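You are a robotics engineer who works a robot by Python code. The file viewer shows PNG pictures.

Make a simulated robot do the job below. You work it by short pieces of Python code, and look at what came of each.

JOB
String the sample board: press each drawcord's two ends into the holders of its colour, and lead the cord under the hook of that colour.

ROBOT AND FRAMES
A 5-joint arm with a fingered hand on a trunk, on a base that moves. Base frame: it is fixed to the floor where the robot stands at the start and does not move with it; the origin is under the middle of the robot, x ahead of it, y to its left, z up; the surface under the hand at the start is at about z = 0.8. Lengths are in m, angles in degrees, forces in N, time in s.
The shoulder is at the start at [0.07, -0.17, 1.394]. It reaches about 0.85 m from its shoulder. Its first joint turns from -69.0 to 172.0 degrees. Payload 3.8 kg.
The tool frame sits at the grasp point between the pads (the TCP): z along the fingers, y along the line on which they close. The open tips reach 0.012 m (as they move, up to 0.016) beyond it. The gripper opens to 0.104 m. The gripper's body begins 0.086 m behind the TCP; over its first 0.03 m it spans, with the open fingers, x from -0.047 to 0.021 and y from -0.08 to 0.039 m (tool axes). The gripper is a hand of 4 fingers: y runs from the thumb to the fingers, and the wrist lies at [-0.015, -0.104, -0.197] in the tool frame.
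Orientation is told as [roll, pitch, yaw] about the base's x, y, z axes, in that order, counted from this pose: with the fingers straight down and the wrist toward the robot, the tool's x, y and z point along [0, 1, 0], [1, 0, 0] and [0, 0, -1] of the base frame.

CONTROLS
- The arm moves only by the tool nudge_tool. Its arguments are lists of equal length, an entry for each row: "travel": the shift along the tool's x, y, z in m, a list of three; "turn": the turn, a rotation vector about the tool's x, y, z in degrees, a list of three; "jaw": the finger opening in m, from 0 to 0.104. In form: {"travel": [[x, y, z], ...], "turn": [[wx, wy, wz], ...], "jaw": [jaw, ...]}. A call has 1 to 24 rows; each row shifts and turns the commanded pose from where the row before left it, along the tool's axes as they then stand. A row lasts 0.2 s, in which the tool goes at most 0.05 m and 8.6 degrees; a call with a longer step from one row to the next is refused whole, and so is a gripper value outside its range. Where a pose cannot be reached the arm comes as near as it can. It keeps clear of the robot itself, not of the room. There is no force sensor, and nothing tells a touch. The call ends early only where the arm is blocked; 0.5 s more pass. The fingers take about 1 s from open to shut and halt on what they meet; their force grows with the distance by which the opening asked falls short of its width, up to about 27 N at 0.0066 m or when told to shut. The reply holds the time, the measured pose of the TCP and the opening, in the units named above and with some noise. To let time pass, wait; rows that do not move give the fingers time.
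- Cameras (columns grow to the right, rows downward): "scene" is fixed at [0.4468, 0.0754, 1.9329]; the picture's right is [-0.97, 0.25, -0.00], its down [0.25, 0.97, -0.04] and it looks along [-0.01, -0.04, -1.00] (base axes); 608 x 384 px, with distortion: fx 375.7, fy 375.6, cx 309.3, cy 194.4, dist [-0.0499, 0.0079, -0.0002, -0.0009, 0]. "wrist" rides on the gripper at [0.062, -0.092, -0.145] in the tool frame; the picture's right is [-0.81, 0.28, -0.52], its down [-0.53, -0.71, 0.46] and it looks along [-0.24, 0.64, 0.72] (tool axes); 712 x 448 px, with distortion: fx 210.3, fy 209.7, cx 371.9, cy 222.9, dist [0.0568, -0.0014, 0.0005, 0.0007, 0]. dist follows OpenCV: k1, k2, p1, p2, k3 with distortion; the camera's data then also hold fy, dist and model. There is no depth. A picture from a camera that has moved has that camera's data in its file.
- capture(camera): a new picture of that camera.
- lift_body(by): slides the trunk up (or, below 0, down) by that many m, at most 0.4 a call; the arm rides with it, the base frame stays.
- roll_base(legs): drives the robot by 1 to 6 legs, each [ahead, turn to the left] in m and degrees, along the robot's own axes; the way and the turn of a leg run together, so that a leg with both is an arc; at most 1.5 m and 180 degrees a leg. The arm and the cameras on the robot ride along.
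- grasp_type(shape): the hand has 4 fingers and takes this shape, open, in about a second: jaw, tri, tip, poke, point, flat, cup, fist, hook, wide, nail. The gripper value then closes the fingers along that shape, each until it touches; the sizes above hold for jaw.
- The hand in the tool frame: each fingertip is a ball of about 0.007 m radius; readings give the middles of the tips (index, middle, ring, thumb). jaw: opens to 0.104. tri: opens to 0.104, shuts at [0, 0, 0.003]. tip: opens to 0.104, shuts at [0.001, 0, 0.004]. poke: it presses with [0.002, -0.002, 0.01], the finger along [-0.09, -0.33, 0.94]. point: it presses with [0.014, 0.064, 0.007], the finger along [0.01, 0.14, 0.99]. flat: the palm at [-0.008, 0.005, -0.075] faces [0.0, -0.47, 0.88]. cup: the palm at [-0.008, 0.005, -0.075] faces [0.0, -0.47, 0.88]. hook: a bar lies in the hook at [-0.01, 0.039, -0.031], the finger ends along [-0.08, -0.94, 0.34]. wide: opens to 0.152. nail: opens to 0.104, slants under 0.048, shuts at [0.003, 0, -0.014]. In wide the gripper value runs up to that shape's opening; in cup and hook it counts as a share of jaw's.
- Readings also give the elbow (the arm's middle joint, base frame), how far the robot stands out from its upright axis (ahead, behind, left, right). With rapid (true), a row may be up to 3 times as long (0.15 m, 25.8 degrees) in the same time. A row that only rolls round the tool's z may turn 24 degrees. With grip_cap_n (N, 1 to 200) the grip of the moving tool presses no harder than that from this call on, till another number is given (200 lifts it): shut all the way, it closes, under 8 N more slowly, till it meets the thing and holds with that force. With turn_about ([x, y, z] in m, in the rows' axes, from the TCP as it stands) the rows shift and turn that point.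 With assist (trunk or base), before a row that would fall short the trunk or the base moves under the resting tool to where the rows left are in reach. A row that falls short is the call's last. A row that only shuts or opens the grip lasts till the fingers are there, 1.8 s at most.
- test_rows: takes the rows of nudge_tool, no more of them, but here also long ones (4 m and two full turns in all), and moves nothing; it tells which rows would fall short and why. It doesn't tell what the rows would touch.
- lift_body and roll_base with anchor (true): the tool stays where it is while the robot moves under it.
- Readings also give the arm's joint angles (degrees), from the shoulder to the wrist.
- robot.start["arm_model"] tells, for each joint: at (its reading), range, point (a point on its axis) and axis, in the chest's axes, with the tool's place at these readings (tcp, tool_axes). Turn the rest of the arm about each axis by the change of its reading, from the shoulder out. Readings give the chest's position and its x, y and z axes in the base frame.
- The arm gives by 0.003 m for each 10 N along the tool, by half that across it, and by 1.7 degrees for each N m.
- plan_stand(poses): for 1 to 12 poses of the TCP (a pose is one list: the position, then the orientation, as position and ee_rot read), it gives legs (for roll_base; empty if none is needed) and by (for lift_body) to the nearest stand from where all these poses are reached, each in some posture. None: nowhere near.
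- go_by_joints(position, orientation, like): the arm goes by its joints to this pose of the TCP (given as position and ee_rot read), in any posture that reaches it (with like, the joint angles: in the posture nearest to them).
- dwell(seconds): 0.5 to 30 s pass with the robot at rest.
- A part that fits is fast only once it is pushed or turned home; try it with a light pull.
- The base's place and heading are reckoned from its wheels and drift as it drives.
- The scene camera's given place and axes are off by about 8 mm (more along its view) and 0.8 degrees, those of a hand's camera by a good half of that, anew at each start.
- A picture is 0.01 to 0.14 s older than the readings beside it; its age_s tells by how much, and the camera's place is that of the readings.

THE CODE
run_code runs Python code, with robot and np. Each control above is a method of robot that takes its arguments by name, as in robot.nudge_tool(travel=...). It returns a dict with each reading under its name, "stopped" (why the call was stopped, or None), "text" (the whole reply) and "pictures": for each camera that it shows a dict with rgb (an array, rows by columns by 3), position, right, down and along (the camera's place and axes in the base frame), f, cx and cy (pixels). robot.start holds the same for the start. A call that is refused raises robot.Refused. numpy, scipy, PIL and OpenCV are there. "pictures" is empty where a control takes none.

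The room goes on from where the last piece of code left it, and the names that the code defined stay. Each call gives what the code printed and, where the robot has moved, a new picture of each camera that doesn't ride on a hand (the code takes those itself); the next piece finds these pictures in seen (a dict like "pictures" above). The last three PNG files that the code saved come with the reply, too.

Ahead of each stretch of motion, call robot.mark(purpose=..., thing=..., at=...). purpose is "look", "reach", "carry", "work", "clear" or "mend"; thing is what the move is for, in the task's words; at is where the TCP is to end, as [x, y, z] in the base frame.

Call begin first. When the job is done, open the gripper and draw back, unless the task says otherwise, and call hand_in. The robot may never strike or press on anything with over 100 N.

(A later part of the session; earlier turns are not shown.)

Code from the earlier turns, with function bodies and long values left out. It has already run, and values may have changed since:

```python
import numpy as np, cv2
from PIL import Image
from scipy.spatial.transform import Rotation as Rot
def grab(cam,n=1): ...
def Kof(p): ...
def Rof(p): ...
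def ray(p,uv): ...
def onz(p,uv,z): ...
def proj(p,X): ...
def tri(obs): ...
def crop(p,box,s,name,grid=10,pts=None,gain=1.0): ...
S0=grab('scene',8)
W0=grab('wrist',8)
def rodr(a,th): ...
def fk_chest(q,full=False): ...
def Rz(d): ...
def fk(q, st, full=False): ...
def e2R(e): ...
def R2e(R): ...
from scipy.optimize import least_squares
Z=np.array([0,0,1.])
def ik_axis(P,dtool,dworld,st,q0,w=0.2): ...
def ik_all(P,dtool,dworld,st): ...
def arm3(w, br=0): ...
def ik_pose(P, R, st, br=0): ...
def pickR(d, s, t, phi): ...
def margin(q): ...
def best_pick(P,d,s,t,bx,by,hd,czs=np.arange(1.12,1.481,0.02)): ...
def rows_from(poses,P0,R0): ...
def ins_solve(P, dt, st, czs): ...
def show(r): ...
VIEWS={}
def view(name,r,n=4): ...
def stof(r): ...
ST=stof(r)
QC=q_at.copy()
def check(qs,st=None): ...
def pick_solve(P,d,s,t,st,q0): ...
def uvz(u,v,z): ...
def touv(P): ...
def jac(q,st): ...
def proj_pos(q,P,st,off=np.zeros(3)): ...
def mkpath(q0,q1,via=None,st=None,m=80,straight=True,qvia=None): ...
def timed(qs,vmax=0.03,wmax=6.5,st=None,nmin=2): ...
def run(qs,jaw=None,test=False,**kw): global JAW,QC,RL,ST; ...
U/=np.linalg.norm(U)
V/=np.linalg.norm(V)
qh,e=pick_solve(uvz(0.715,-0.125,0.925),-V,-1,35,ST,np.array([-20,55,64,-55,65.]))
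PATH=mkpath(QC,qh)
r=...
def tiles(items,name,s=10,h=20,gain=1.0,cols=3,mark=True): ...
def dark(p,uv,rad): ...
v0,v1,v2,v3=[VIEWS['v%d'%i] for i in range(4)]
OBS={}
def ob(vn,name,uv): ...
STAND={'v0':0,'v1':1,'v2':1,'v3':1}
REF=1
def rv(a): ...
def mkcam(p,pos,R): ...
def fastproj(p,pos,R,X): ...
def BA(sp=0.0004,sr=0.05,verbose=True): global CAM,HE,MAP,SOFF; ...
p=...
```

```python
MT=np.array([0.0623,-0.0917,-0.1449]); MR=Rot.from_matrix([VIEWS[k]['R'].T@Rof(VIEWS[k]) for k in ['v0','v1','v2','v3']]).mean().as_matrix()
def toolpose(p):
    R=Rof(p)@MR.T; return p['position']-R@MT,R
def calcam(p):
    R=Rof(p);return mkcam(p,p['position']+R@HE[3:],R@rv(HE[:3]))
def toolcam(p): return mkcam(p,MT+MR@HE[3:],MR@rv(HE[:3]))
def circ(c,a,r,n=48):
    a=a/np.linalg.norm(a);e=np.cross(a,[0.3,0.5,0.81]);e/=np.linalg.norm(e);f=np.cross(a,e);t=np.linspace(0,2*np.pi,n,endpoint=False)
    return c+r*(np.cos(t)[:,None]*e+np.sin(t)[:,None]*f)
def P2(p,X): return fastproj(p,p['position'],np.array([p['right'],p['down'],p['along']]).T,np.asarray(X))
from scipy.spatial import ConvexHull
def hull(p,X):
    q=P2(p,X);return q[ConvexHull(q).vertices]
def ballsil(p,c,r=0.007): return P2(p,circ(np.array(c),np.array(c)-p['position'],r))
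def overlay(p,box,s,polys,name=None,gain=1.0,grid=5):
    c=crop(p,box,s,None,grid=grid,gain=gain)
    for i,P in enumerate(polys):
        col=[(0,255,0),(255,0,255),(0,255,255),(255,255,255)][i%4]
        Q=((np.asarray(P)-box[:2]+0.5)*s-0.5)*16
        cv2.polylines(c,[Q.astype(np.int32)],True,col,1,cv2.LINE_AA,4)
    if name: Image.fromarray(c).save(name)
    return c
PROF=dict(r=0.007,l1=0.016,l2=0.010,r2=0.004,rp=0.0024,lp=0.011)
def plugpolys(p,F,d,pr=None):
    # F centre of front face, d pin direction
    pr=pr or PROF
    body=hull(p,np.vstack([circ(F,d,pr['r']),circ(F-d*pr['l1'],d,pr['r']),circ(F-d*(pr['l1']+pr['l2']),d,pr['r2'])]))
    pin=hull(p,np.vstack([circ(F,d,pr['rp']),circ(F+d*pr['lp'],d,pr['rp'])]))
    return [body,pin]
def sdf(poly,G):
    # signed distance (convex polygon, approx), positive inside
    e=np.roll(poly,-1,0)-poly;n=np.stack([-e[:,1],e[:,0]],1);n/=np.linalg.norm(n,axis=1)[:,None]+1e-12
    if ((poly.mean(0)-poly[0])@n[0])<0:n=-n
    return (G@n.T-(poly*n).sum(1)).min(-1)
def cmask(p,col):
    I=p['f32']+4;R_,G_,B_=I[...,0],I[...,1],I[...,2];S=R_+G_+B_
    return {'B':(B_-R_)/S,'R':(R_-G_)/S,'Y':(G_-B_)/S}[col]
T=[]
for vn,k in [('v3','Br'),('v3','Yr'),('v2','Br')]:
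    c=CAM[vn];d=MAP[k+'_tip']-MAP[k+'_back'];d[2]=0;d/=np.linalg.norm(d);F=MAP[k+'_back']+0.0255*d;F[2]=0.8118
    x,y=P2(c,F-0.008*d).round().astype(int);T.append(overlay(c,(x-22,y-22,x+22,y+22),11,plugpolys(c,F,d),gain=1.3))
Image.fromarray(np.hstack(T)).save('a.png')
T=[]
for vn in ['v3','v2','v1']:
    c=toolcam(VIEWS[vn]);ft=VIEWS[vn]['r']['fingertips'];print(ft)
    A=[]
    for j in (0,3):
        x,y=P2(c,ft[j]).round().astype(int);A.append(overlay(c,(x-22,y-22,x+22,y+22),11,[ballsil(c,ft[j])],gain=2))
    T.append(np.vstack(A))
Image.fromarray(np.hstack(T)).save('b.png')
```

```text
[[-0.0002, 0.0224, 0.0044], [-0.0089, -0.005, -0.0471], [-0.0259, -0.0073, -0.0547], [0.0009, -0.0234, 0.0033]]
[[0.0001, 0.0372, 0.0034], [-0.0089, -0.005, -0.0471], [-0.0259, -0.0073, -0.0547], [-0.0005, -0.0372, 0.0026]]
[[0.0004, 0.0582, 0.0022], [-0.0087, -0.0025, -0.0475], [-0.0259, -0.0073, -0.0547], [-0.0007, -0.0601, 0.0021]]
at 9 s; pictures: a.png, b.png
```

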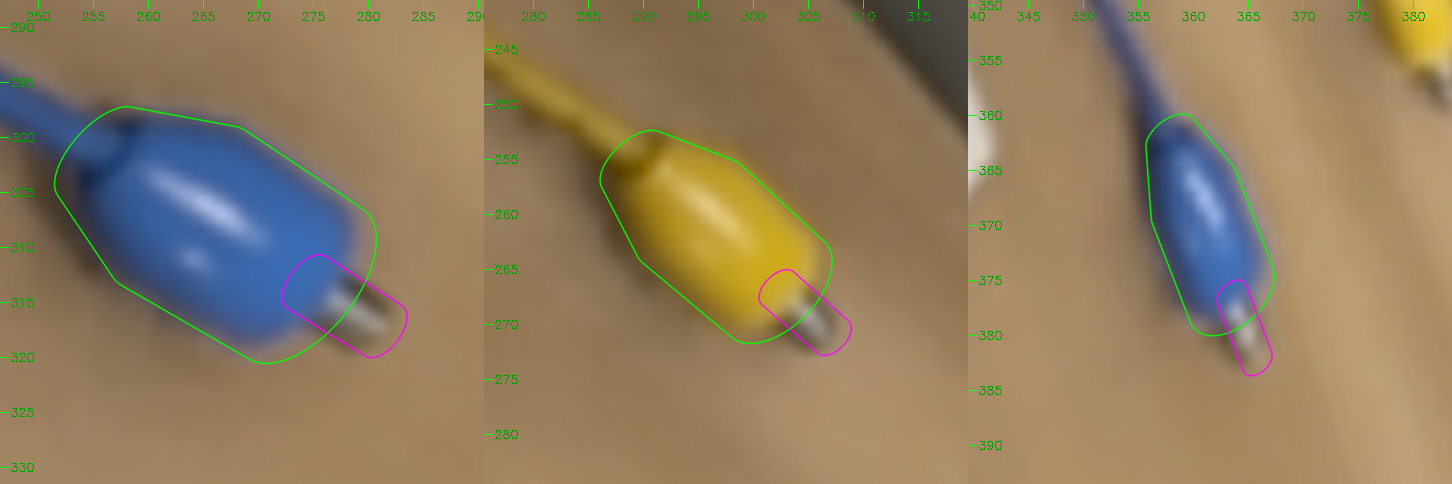

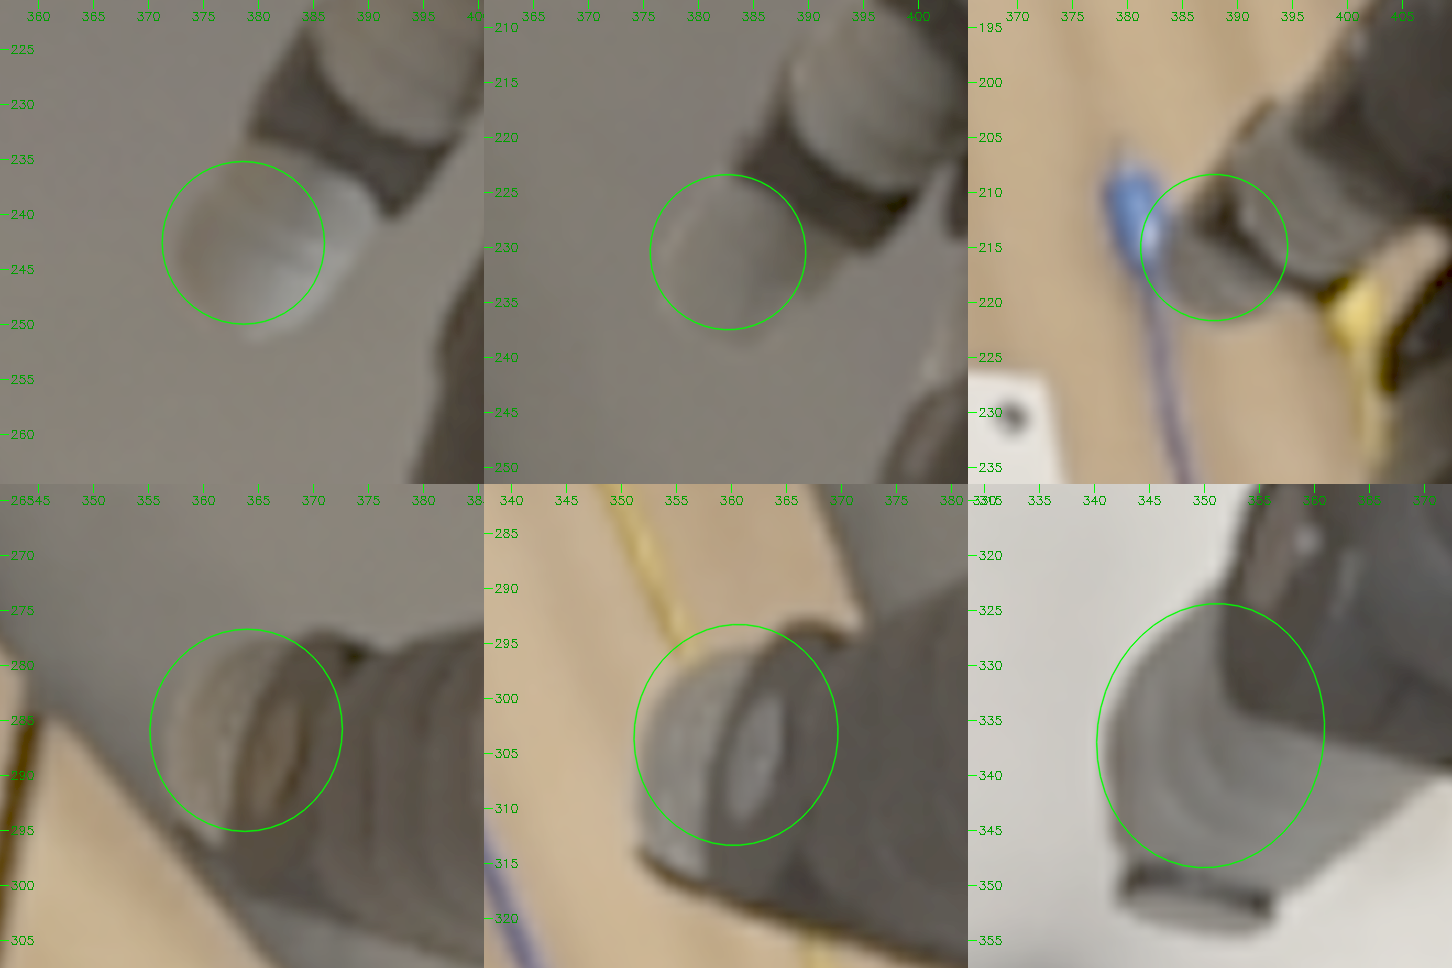

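```python
FOBS=[('v3',0,(380.2,243.6)),('v2',0,(384.3,231.6)),('v1',0,(389.5,215.6)),('v3',3,(365.3,287.3)),('v2',3,(361.3,304.8)),('v1',3,(351.5,338))]
import inspect
def BA(sp=0.0004,sr=0.05,verbose=True,only=None):
    global HE,MAP,CAM,SOFF
    names=sorted({k[1] for k in OBS});vns=sorted({k[0] for k in OBS}-{'s'});stands=sorted({STAND[v] for v in vns}-{REF})
    X0=[]
    for n in names:
        o=[(VIEWS[k[0]],uv) for k,uv in OBS.items() if k[1]==n]
        X0.append(MAP[n] if n in MAP else tri(o)[0] if len(o)>1 else onz(o[0][0],o[0][1],0.81))
    R0={v:Rof(VIEWS[v]) for v in vns+['s']}
    def unpack(x):
        he=x[:6];sc=x[6:12];i=12;so={s:x[i+3*j:i+3*j+3] for j,s in enumerate(stands)};so[REF]=np.zeros(3);i+=3*len(stands)
        vn={v:x[i+6*j:i+6*j+6] for j,v in enumerate(vns)};i+=6*len(vns)
        zz=x[i:i+2];X=dict(zip(names,x[i+2:].reshape(-1,3)))
        cams={'s':(S0['position']+sc[3:],R0['s']@rv(sc[:3]))};Rh=rv(he[:3])
        for v in vns:
            R=R0[v];pos=VIEWS[v]['position']+R@(he[3:]+vn[v][3:]);R=R@Rh@rv(vn[v][:3])
            s=so[STAND[v]];B=rv([0,0,s[2]]);cams[v]=(B@pos+[s[0],s[1],0],B@R)
        return he,sc,so,vn,zz,X,cams
    byv={v:[n for (a,n) in OBS if a==v] for v in vns+['s']}
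    def f(x):
        he,sc,so,vn,zz,X,cams=unpack(x);o=[]
        for v,ns in byv.items():
            e=fastproj(VIEWS[v],*cams[v],np.array([X[n] for n in ns]))-np.array([OBS[v,n] for n in ns])
            o.append((e/np.array([0.5 if ('tip' in n or 'back' in n) else 0.25 for n in ns])[:,None]).ravel())
        o.append(((fastproj(v3,MT+MR@he[3:],MR@rv(he[:3]),np.array([VIEWS[v]['r']['fingertips'][j] for v,j,uv in FOBS]))-np.array([uv for v,j,uv in FOBS]))/1.0).ravel())
        o+=[he[:3]/np.radians(0.45),he[3:]/0.004,sc[:3]/np.radians(0.8),sc[3:]/0.012]
        for s in stands:o.append(so[s]/[0.02,0.02,0.03])
        for v in vns:o+=[vn[v][:3]/np.radians(sr),vn[v][3:]/sp]
        o.append([(X[n][2]-zz[0])/0.0002 for n in names if n[0]=='h' and n[2]=='_']);o.append([(X[n][2]-zz[1])/0.0002 for n in names if n[:2]=='c_'])
        return np.concatenate(o)
    x0=np.r_[np.zeros(12+3*len(stands)+6*len(vns)),0.8325,0.817,np.ravel(X0)]
    s=least_squares(f,x0,x_scale=0.001,loss='soft_l1',f_scale=2)
    he,sc,so,vn,zz,X,cams=unpack(s.x);C=np.linalg.inv(s.jac.T@s.jac);sd=np.sqrt(np.diag(C))
    HE=he;MAP=X;SOFF=so;CAM={v:mkcam(VIEWS[v],*cams[v]) for v in cams}
    if verbose:
        print('cost',2*s.cost,len(s.fun)-len(s.x));print('he',np.degrees(he[:3]),he[3:]*1000,'sd',np.degrees(sd[:3]),sd[3:6]*1000);print('sc',np.degrees(sc[:3]),sc[3:]*1000);print('so',so,'z',zz)
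        for v in vns:print(v,np.degrees(vn[v][:3]).round(2),(vn[v][3:]*1000).round(2))
        for n in names:
          if only is None or n[0] in only: print(n,touv(X[n]),[(k[0],(fastproj(VIEWS[k[0]],*cams[k[0]],X[n])-uv).round(1).tolist()) for k,uv in OBS.items() if k[1]==n and np.abs(fastproj(VIEWS[k[0]],*cams[k[0]],X[n])-uv).max()>0.35])
BA()
from scipy.special import erf
def edgepts(p,col,poly,skip=None,L=3.0,step=1.0):
    # sample the colour edge along the normals of a polygon
    from scipy.ndimage import map_coordinates
    M=cmask(p,col);P=np.vstack([poly,poly[:1]]);s=np.r_[0,np.cumsum(np.linalg.norm(np.diff(P,axis=0),axis=1))]
    t=np.arange(0,s[-1],step);Q=np.stack([np.interp(t,s,P[:,0]),np.interp(t,s,P[:,1])],1)
    T=np.roll(Q,-1,0)-np.roll(Q,1,0);N=np.stack([T[:,1],-T[:,0]],1);N/=np.linalg.norm(N,axis=1)[:,None]
    if ((Q-Q.mean(0))*N).sum()<0:N=-N
    a=np.arange(-L,L+.01,0.25);out=[]
    for q,n in zip(Q,N):
        if skip is not None and skip(q):continue
        G=q+a[:,None]*n;m=map_coordinates(M,[G[:,1],G[:,0]],order=3,prefilter=False)
        if m[0]-m[-1]<0.08:continue
        mid=(m[:3].mean()+m[-3:].mean())/2;i=np.nonzero(m<mid)[0][0]
        if i==0:continue
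        out.append(q+n*(a[i-1]+0.25*(m[i-1]-mid)/(m[i-1]-m[i])))
    return np.array(out)
def dirof(az,el=0): return np.cos(el)*(np.cos(az)*U+np.sin(az)*V)+np.sin(el)*Z
k='Br';d=MAP[k+'_tip']-MAP[k+'_back'];d[2]=0;d/=np.linalg.norm(d);F=MAP[k+'_back']+0.0245*d
PROF.update(r=0.0066,l1=0.015,l2=0.009,r2=0.0035)
def segd(q,a,b):
    t=np.clip((q-a)@(b-a)/((b-a)@(b-a)),0,1);return np.linalg.norm(q-a-t*(b-a))
def plugedges(c,col,F,d,L=3.0):
    b,pn=plugpolys(c,F,d);Bk=F-d*(PROF['l1']+PROF['l2']);a,e=P2(c,Bk),P2(c,Bk-0.01*d);w=np.linalg.norm(P2(c,circ(Bk,d,0.002))-a,axis=1).max()+1.5
    return edgepts(c,col,b,lambda q:segd(q,a,e)<w or sdf(pn,q[None])[0]>-1,L)
x=np.r_[F,-np.pi/2,0,0.0066,0.015,0.009,0.0035]
for it in range(3):
    E={v:plugedges(CAM[v],'B',x[:3],dirof(x[3],x[4])) for v in ['v3','v2','v0']}
    def f(x):
        pr=dict(PROF,r=x[5],l1=x[6],l2=x[7],r2=x[8]);return np.concatenate([sdf(plugpolys(CAM[v],x[:3],dirof(x[3],x[4]),pr)[0],E[v])/0.3 for v in E]+[[x[4]/0.02,(x[8]-0.0035)/0.001]])
    s=least_squares(f,x,x_scale=0.001,loss='soft_l1',diff_step=None);x=s.x;PROF.update(r=x[5],l1=x[6],l2=x[7],r2=x[8])
print(touv(x[:3]),np.degrees(x[3:5]),PROF,np.std(s.fun)*0.3)
T=[]
for vn in E:
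    c=CAM[vn];d=dirof(x[3],x[4]);X,Y=P2(c,x[:3]-0.008*d).round().astype(int);T.append(overlay(c,(X-22,Y-22,X+22,Y+22),11,plugpolys(c,x[:3],d),gain=1.3))
Image.fromarray(np.hstack(T)).save('a.png')
```

```text
cost 37.59029617264239 78
he [-0.2689 -0.1998  0.193 ] [-2.1634 -0.8504 -2.5298] sd [0.1051 0.2099 0.1331] [0.6723 0.5037 0.7489]
sc [-0.7245  0.6524  0.3935] [-5.5588 -4.2908 26.6716]
so {0: array([ 0.0012, -0.0026, -0.0034]), 1: array([0., 0., 0.])} z [0.8305 0.8149]
v0 [-0.    0.01 -0.01] [ 0.05 -0.04 -0.07]
v1 [-0.03  0.01 -0.01] [0.05 0.29 0.01]
v2 [ 0.05 -0.02  0.02] [-0.1  -0.32 -0.06]
v3 [-0.01  0.   -0.  ] [-0.02  0.08  0.02]
Bl_back [0.6953 0.4105 0.8102] []
Bl_tip [0.6957 0.4478 0.8091] []
Br_back [ 0.6909 -0.1186  0.81  ] [('v3', [-0.4, 0.1]), ('v2', [0.6, -0.1]), ('v0', [0.4, -0.1]), ('s', [0.1, -0.4])]
Br_tip [ 0.6914 -0.1543  0.8089] [('s', [-0.1, 0.4])]
Yl_back [0.7534 0.3992 0.8104] []
Yl_tip [0.7548 0.4369 0.8078] []
Yr_back [ 0.7527 -0.1302  0.8107] [('s', [0.2, -0.4])]
Yr_tip [ 0.7545 -0.1652  0.8084] [('v3', [0.2, 0.6]), ('v2', [-0.0, -0.6]), ('s', [-0.5, 0.5])]
c_fl [0.6566 0.3786 0.8149] []
c_fr [ 0.656  -0.0903  0.8149] [('s', [0.1, 0.4])]
c_nl [0.4268 0.3778 0.8149] []
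c_nr [ 0.4279 -0.0913  0.8149] []
hB_l [0.532  0.3339 0.8305] []
hB_r [ 0.4702 -0.0468  0.8305] []
hR_l [0.4699 0.3336 0.8305] []
hR_r [ 0.5943 -0.0463  0.8305] []
hY_l [0.5939 0.3338 0.8306] []
hY_r [ 0.5323 -0.0466  0.8305] []
sc_fl [0.6466 0.3693 0.8144] []
sc_fr [ 0.6454 -0.0795  0.8168] []
[ 0.6916 -0.1419  0.8092] [-89.4132  -0.3632] {'r': np.float64(0.006606635912781769), 'l1': np.float64(0.014062691681499321), 'l2': np.float64(0.006511917360605472), 'r2': np.float64(0.004361020353248255), 'rp': 0.0024, 'lp': 0.011} 0.15057530846216258
at 9 s; pictures: a.png
```

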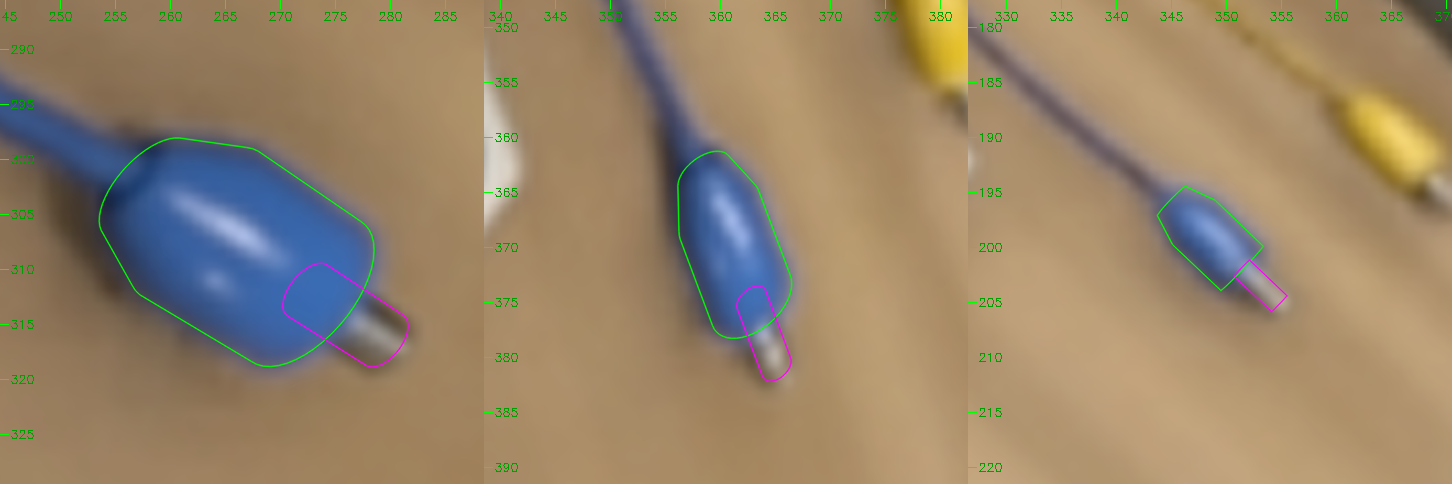

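```python
def wallimg(c,u):
    vv,zz=np.meshgrid(np.arange(-0.45,0.6,0.003),np.arange(1.25,0.83,-0.003))
    X=u*U+vv[...,None]*V+zz[...,None]*Z
    q=P2(c,X).astype(np.float32);g=np.log(c['f32'].mean(2)+1)
    m=np.ones(g.shape,np.float32)
    if c['rgb'].shape[1]==712:
        cv2.fillPoly(m,[np.array([[335,360],[335,270],[365,200],[430,155],[500,165],[712,165],[712,448],[560,448],[470,300],[420,335]])],0)
    dep=(X-c['position'])@c['along']
    I=cv2.remap(g,q[...,0],q[...,1],cv2.INTER_LINEAR);M=cv2.remap(m,q[...,0],q[...,1],cv2.INTER_LINEAR)*(dep>0.05)>0.999
    M=M.astype(np.float32);bl=lambda a,s:cv2.GaussianBlur(a*M,(0,0),s)/(cv2.GaussianBlur(M,(0,0),s)+1e-6)
    H=bl(I,1.5)-bl(I,5);M=cv2.erode(M,np.ones((11,11)))>0
    return H*M,M
for a,b in [('v2','v3'),('v1','v2'),('v0','v2'),('v0','v3'),('v0','v1'),('s','v2'),('s','v0')]:
    o=[]
    for u in np.arange(0.79,0.86,0.005):
        A,Ma=wallimg(CAM[a],u);B,Mb=wallimg(CAM[b],u);m=Ma&Mb;o.append(np.corrcoef(np.clip(A[m],-.01,.01),np.clip(B[m],-.01,.01))[0,1])
    print(a,b,np.round(o,2))
print(np.arange(0.79,0.86,0.005))
Image.fromarray(np.vstack([np.hstack([np.clip(128+9000*wallimg(CAM[a],0.81)[0],0,255).astype(np.uint8) for a in r_]) for r_ in [['v0','v1'],['v2','v3']]])).resize((1400,560)).save('a.png')
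for vn,uv in [('v3',(343.6,281)),('v3',(100,8)),('v2',(406.7,386)),('v1',(400,178))]: print('edge',touv(onz(CAM[vn],uv,0.8026)))
c=toolcam(v3)
for uv in [(380.2,243.6),(388,228),(395,219),(404,210),(399,203),(425,178),(430,170)]:
    d=ray(c,uv);print(uv,[ (c['position']+d*(x0-c['position'][0])/d[0]).round(4) for x0 in (0.0,0.004,0.008)])
crop(v3,(350,150,470,310),8,'b.png',gain=2.2)
```

```text
numpy/lib/_function_base_impl.py:571: RuntimeWarning: Mean of empty slice.
  avg = a.mean(axis, **keepdims_kw)
numpy/_core/_methods.py:136: RuntimeWarning: invalid value encountered in divide
  ret = um.true_divide(
numpy/lib/_function_base_impl.py:3057: RuntimeWarning: Degrees of freedom <= 0 for slice
  c = cov(x, y, rowvar, dtype=dtype)
numpy/lib/_function_base_impl.py:2914: RuntimeWarning: divide by zero encountered in divide
  c *= np.true_divide(1, fact)
numpy/lib/_function_base_impl.py:2914: RuntimeWarning: invalid value encountered in multiply
  c *= np.true_divide(1, fact)
v2 v3 [nan nan nan nan nan nan nan nan nan nan nan nan nan nan]
v1 v2 [ 0.96  0.95  0.97  0.94  0.96  0.93  0.83  0.56  0.54  0.87  0.04 -0.68  0.14  0.98]
v0 v2 [0.73 0.76 0.78 0.78 0.76 0.69 0.56 0.41 0.32 0.24 0.15 0.09 0.04 0.01]
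v0 v3 [0.48 0.49 0.52 0.54 0.5  0.4  0.24 0.14 0.09 0.1  0.12 0.14 0.15 0.14]
v0 v1 [0.93 0.94 0.94 0.94 0.92 0.84 0.67 0.52 0.48 0.46 0.36 0.24 0.14 0.07]
s v2 [ 0.05  0.43  0.57  0.74  0.49  0.03 -0.07 -0.07 -0.03 -0.02 -0.06 -0.11 -0.07 -0.01]
s v0 [ 0.11  0.51  0.67  0.83  0.67  0.22  0.05  0.05  0.06  0.06  0.02 -0.04 -0.06 -0.02]
[0.79  0.795 0.8   0.805 0.81  0.815 0.82  0.825 0.83  0.835 0.84  0.845 0.85  0.855]
edge [ 0.8002 -0.2668  0.8026]
edge [0.7994 0.0843 0.8026]
edge [ 0.7996 -0.2662  0.8026]
edge [0.8063 0.5707 0.8026]
(380.2, 243.6) [array([0.    , 0.0218, 0.0032]), array([ 0.004 ,  0.0148, -0.0059]), array([ 0.008 ,  0.0077, -0.0151])]
(388, 228) [array([ 0.    ,  0.0381, -0.0032]), array([ 0.004,  0.03 , -0.012]), array([ 0.008 ,  0.022 , -0.0208])]
(395, 219) [array([ 0.    ,  0.0444, -0.0125]), array([ 0.004 ,  0.0359, -0.0207]), array([ 0.008 ,  0.0275, -0.0289])]
(404, 210) [array([ 0.    ,  0.0477, -0.0253]), array([ 0.004 ,  0.0391, -0.0327]), array([ 0.008 ,  0.0304, -0.0401])]
(399, 203) [array([ 0.   ,  0.069, -0.011]), array([ 0.004 ,  0.059 , -0.0193]), array([ 0.008 ,  0.049 , -0.0276])]
(425, 178) [array([ 0.    ,  0.0741, -0.0484]), array([ 0.004 ,  0.0638, -0.0544]), array([ 0.008 ,  0.0536, -0.0604])]
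(430, 170) [array([ 0.    ,  0.0811, -0.0537]), array([ 0.004 ,  0.0704, -0.0594]), array([ 0.008 ,  0.0597, -0.0651])]
at 9 s; pictures: a.png, b.png
```

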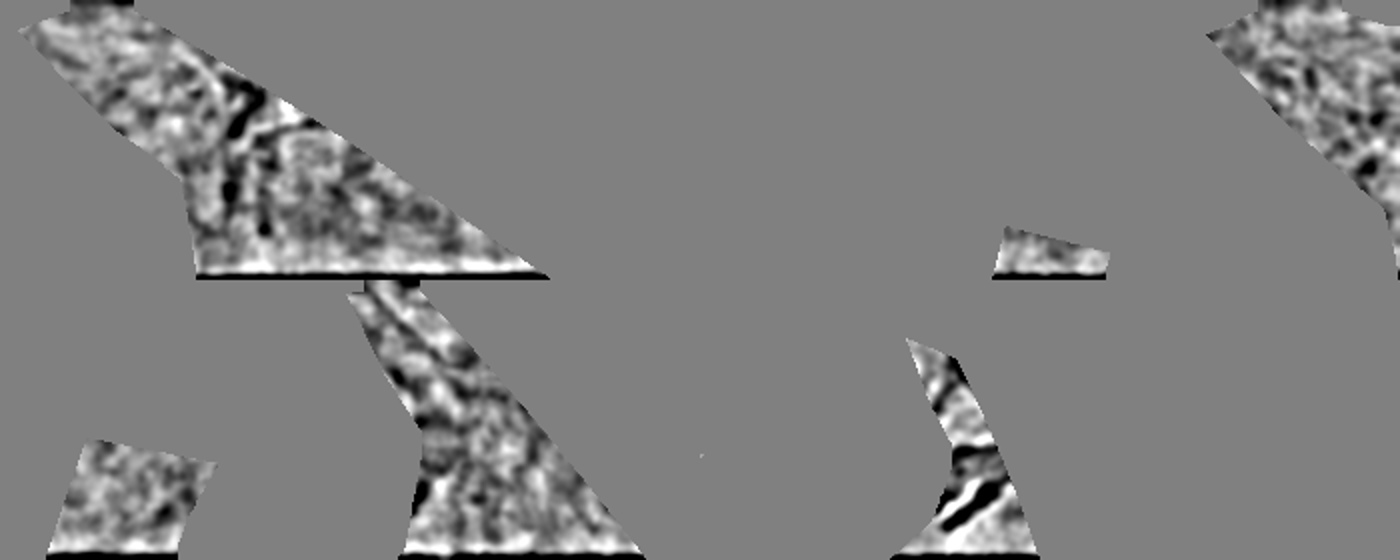

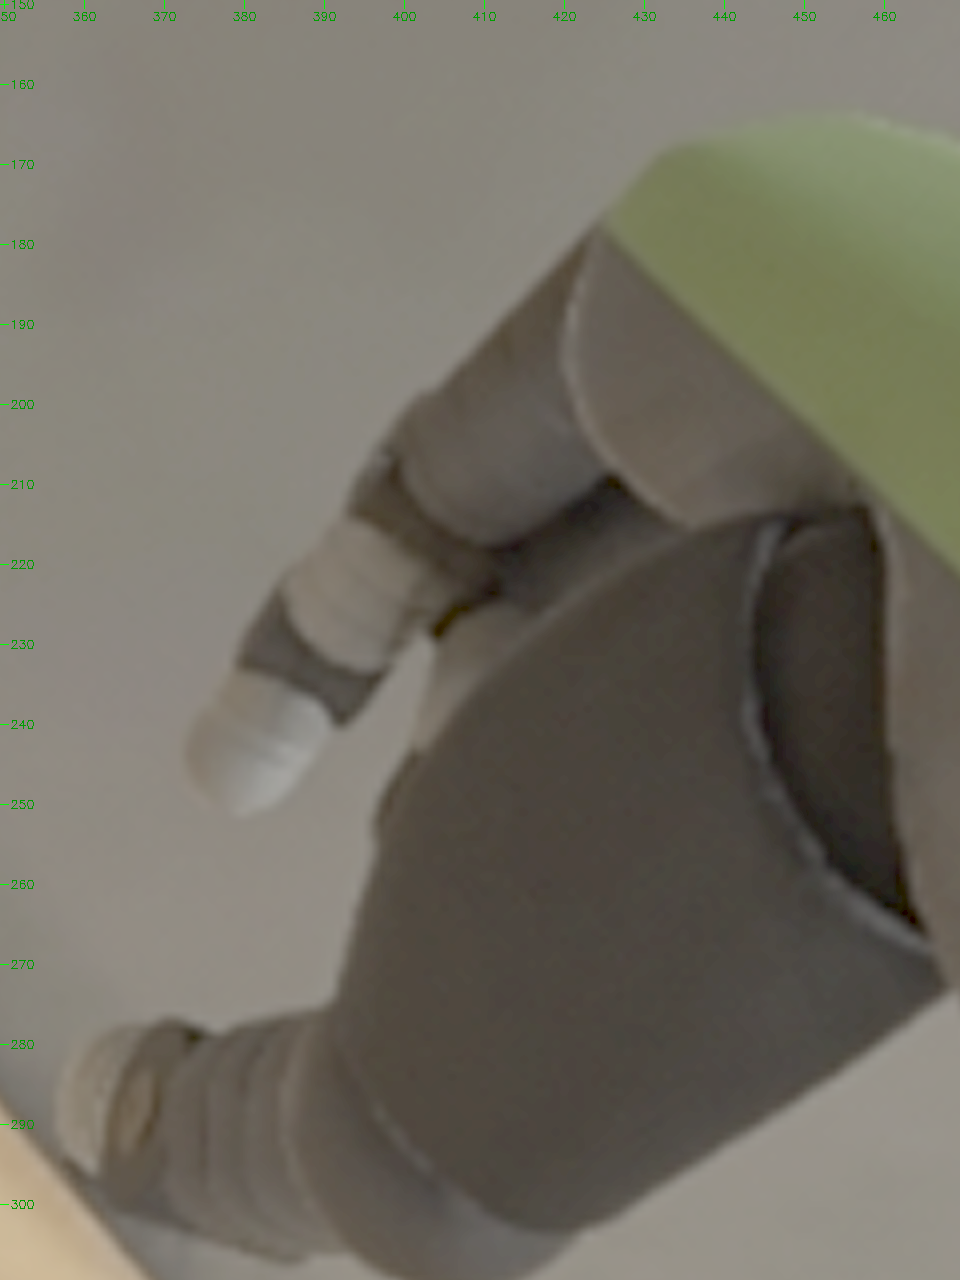

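```python
PROF.update(r=0.0066,l1=0.014,l2=0.0075,r2=0.004,rp=0.0024,lp=0.0115)
def fitplug(cams,col,F,az,z0=None,show_name=None,L=3.0,sz=0.0005):
    x=np.r_[F,az,0]
    for it in range(4):
        E=[plugedges(c,col,x[:3],dirof(x[3],x[4]),L) for c in cams]
        def f(x): return np.concatenate([sdf(plugpolys(c,x[:3],dirof(x[3],x[4]))[0],e)/0.3 for c,e in zip(cams,E) if len(e)]+[[x[4]/0.01]]+([[(x[2]-z0)/sz]] if z0 else []))
        s=least_squares(f,x,x_scale=0.001,loss='soft_l1');x=s.x
    d=dirof(x[3],x[4]);print('plug',touv(x[:3]),np.degrees(x[3:5]).round(1),'rms px',(np.std(s.fun)*0.3).round(2),[len(e) for e in E])
    if show_name:
        T=[]
        for c in cams:
            X,Y=P2(c,x[:3]-0.006*d).round().astype(int);T.append(overlay(c,(X-24,Y-24,X+24,Y+24),10,plugpolys(c,x[:3],d),gain=1.3))
        Image.fromarray(np.hstack(T)).save(show_name)
    return x[:3],x[3]
Fp,azp=fitplug([CAM[v] for v in ['v3','v2','v0']],'Y',uvz(0.754,-0.153,0.8095),-np.pi/2,show_name='a.png')
def corr(p,q=None):
    # local offset between my FK and the pose the camera data give
    P,R=toolpose(p);Pf,Rf=fk(QC if q is None else q,ST);return P-Pf,R@Rf.T
def solve5(Pw,off,dt,dw,q0,cr,st=None):
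    st=st or ST
    def f(q):
        p,R=fk(q,st);R=cr[1]@R;return np.r_[p+cr[0]+R@off-Pw,0.2*(R@dt-dw)]
    s=least_squares(f,q0,x_scale=50,xtol=1e-12,ftol=1e-14,gtol=1e-14)
    if np.linalg.norm(s.fun)>2e-4 or margin(s.x)<2: print('WARN solve5',np.linalg.norm(s.fun),s.x)
    return s.x
def dts(s,t): return np.array([s*np.cos(np.radians(t)),0,np.sin(np.radians(t))])
PIN=np.array([0.0004,0,0.0038])
cr=corr(v3);print(touv(cr[0]),np.degrees(Rot.from_matrix(cr[1]).as_rotvec()))
d=dirof(azp);G=Fp-0.0095*d;G[2]=0.8105;G=G-0.002*U
for cz in [1.36,1.35,1.34]:
    q=solve5(G,PIN,dts(-1,35),d,QC,cr,ST[:3]+(cz,));print(cz,q.round(1),np.degrees(np.arcsin(fk(q,ST)[1][2,1])))
```

```text
plug [ 0.7524 -0.1508  0.8112] [-89.8   0.2] rms px 0.37 [41, 26, 16]
[0.0006 0.0034 0.0006] [-0.1985  0.2381  0.1025]
1.36 [-15.   50.9  57.2 -51.9  57.8] 2.3909104476560255
1.35 [-17.6  52.3  60.7 -53.7  60.6] 3.693435561581247
1.34 [-20.1  53.7  64.  -55.3  63.4] 4.986801483154324
at 9 s; pictures: a.png
```

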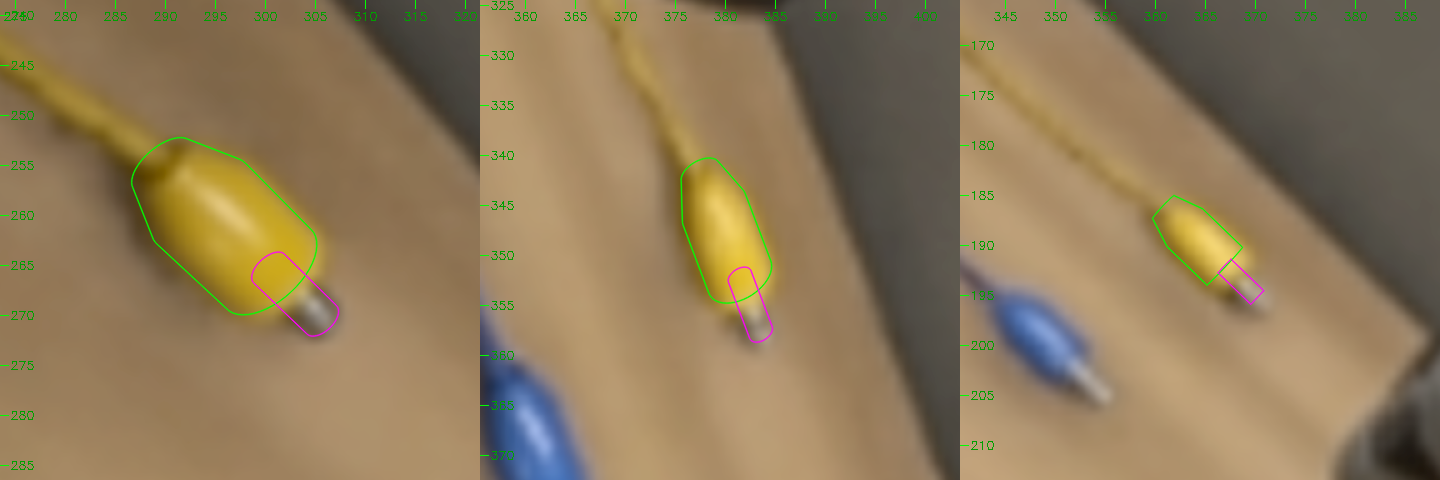

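```python
from scipy.ndimage import map_coordinates
def edgepts(p,col,poly,skip=None,L=3.0,step=1.0):
    I=p['f32'];P=np.vstack([poly,poly[:1]]);s=np.r_[0,np.cumsum(np.linalg.norm(np.diff(P,axis=0),axis=1))]
    t=np.arange(0,s[-1],step);Q=np.stack([np.interp(t,s,P[:,0]),np.interp(t,s,P[:,1])],1)
    T=np.roll(Q,-1,0)-np.roll(Q,1,0);N=np.stack([T[:,1],-T[:,0]],1);N/=np.linalg.norm(N,axis=1)[:,None]
    if ((Q-Q.mean(0))*N).sum()<0:N=-N
    a=np.arange(-L,L+.01,0.25);out=[];w={'B':[-1,0,1.],'R':[1,-1,0.],'Y':[0,1,-1.]}[col]
    for q,n in zip(Q,N):
        if skip is not None and skip(q):continue
        G=q+a[:,None]*n
        if G.min()<1 or G[:,0].max()>I.shape[1]-2 or G[:,1].max()>I.shape[0]-2: continue
        C=np.stack([map_coordinates(I[...,c],[G[:,1],G[:,0]],order=1) for c in range(3)],1)
        bg=C[-2:].mean(0);m=C@w-(bg@w)/bg.sum()*C.sum(1)
        top=m.max()
        if top<0.07*C[m.argmax()].sum() or top<6:continue
        g=-np.diff(m);g=np.convolve(g,np.ones(5)/5,'same');i=g.argmax();ww=np.clip(g-0.5*g[i],0,None)
        out.append(q+n*((a[:-1]+0.125)@ww/ww.sum()))
    return np.array(out)
Fp,azp=fitplug([CAM[v] for v in ['v3','v2','v0']],'Y',uvz(0.754,-0.153,0.8095),-np.pi/2)
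fitplug([CAM[v] for v in ['v3','v2','v0']],'B',uvz(0.6916,-0.1419,0.8092),-np.pi/2)
d=dirof(azp);G=Fp-0.0095*d;G[2]=0.8105;G=G-0.003*U
q=solve5(G,PIN,dts(-1,35),d,QC,cr,ST[:3]+(1.352,))
PATH=mkpath(QC,q);print(check(PATH[::20]))
robot.mark(purpose='reach',thing='yellow drawcord end',at=G.tolist())
r=run(timed(PATH,vmax=0.02),jaw=0.026);p=view('v4',r);STAND['v4']=1
crop(p,(250,130,490,330),6,'a.png',gain=1.6)
Fp,azp=fitplug([calcam(p),CAM['v3'],CAM['v2']],'Y',Fp,azp,show_name='b.png')
cr=corr(p);print(touv(cr[0]),np.degrees(Rot.from_matrix(cr[1]).as_rotvec()))
```

```text
plug [ 0.7552 -0.1543  0.8084] [-89.6  -0.5] rms px 0.33 [40, 25, 18]
plug [ 0.6923 -0.143   0.808 ] [-87.2  -6.3] rms px 0.47 [53, 31, 19]
[[ 0.715  -0.125   0.925   0.758   0.9152  0.4384  1.2554  0.5776  1.0698]
 [ 0.7241 -0.1303  0.9075  0.7686  0.8987  0.4318  1.2358  0.5926  1.0576]
 [ 0.7332 -0.1357  0.8901  0.779   0.8811  0.4273  1.2174  0.6075  1.0449]
 [ 0.7423 -0.141   0.8726  0.7893  0.8637  0.4251  1.2006  0.6221  1.032 ]
 [ 0.7513 -0.1464  0.8552  0.7994  0.8461  0.4254  1.1861  0.6361  1.019 ]]
t 10.9 pos [0.6919, -0.3293, 0.8556] rot [-34.7, -3.6, -14.2] w 0.0265 stopped None
  q [-17.3, 52.2, 0.0, 59.4, 0.0, -52.4, 60.3] base [0.0417, 0.0451, 45.2] chest [0.0421, 0.0415, 1.3943] [0.7061, 0.7081, 0.0002] tips [0.0012, 0.0198, 0.0032] [0.0003, -0.0218, 0.0035]
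  dq [-0.1  0.1  0.   0.1  0.2] dP uvz mm [1.2 1.8 0.4] dR [ 0.  -0.1  0.1]
plug [ 0.7559 -0.1552  0.8075] [-86.9  -4.2] rms px 0.36 [48, 39, 25]
[0.0008 0.0021 0.0005] [ 0.1614 -0.0297 -0.067 ]
at 11 s; pictures: scene, a.png, b.png
```

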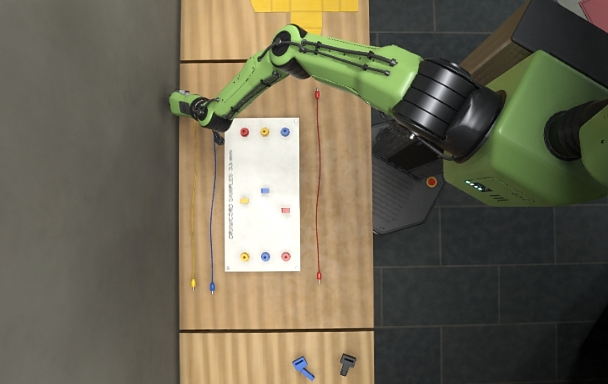

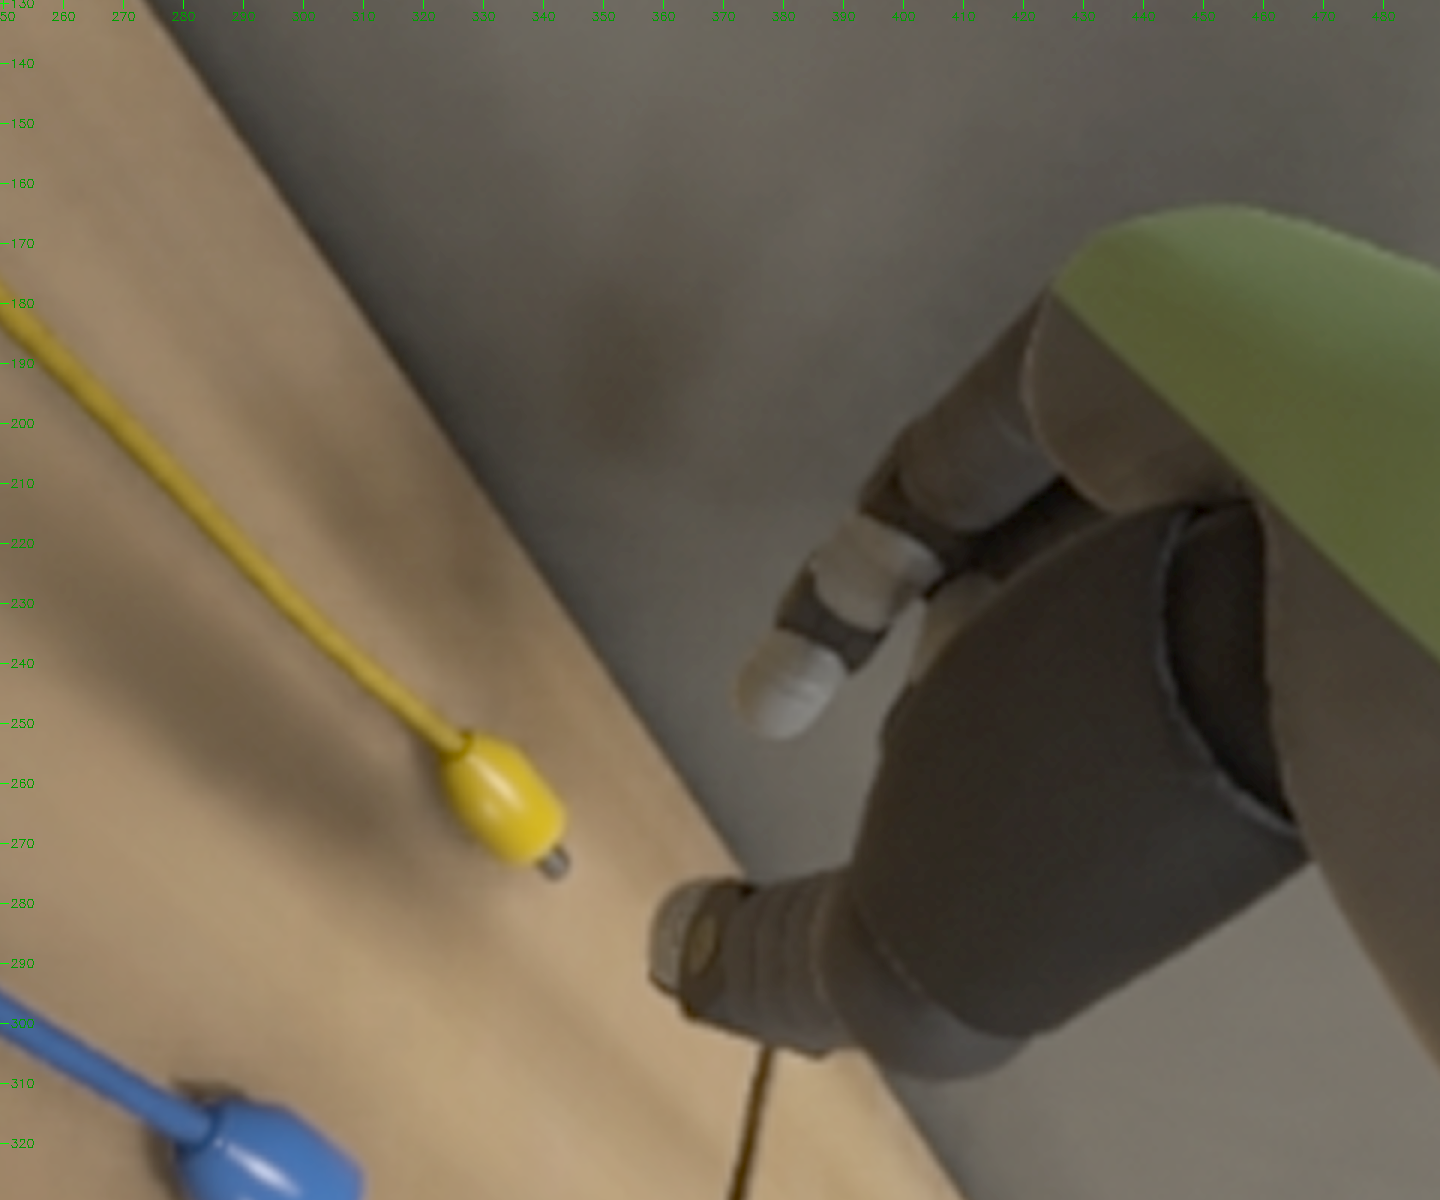

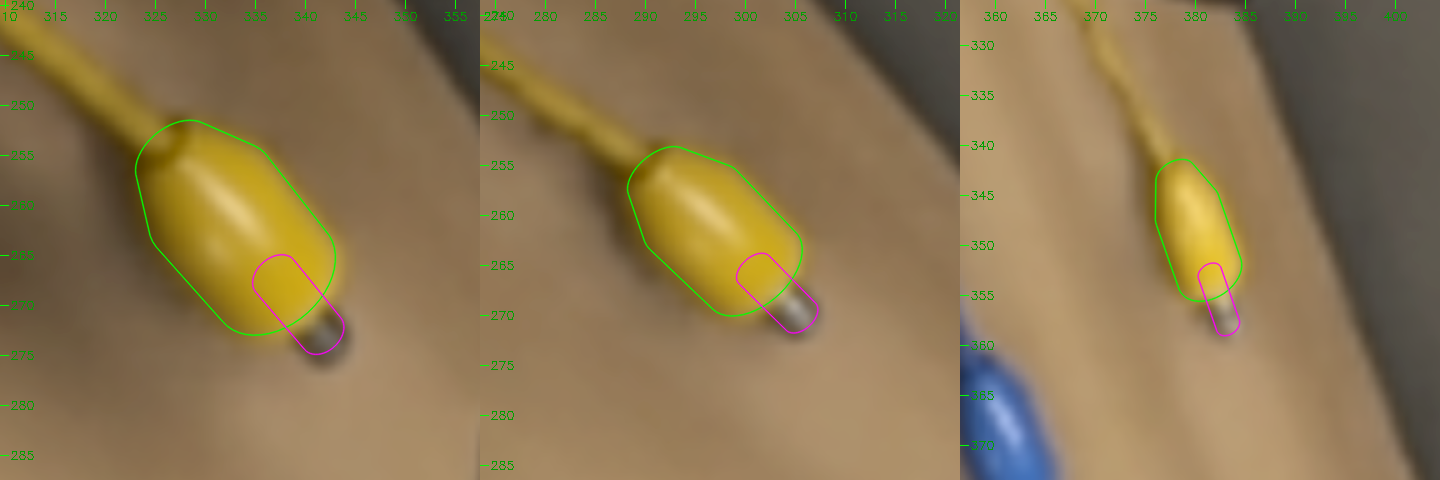

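```python
v4=VIEWS['v4'];c=calcam(v4)
names=['c_fr','sc_fr','Br_back','Br_tip','Yr_back','Yr_tip']
tiles([(v4,P2(c,MAP[n])) for n in names],'a.png',s=12,h=20,gain=1.3)
print([P2(c,MAP[n]) for n in names])
crop(v4,(0,0,712,448),2,'b.png',grid=50)
```

```text
[array([208.8176, 373.7012]), array([165.2553, 402.0931]), array([281.5683, 318.9346]), array([309.8787, 337.3096]), array([325.6903, 254.4984]), array([341.9379, 273.7088])]
at 11 s; pictures: a.png, b.png
```

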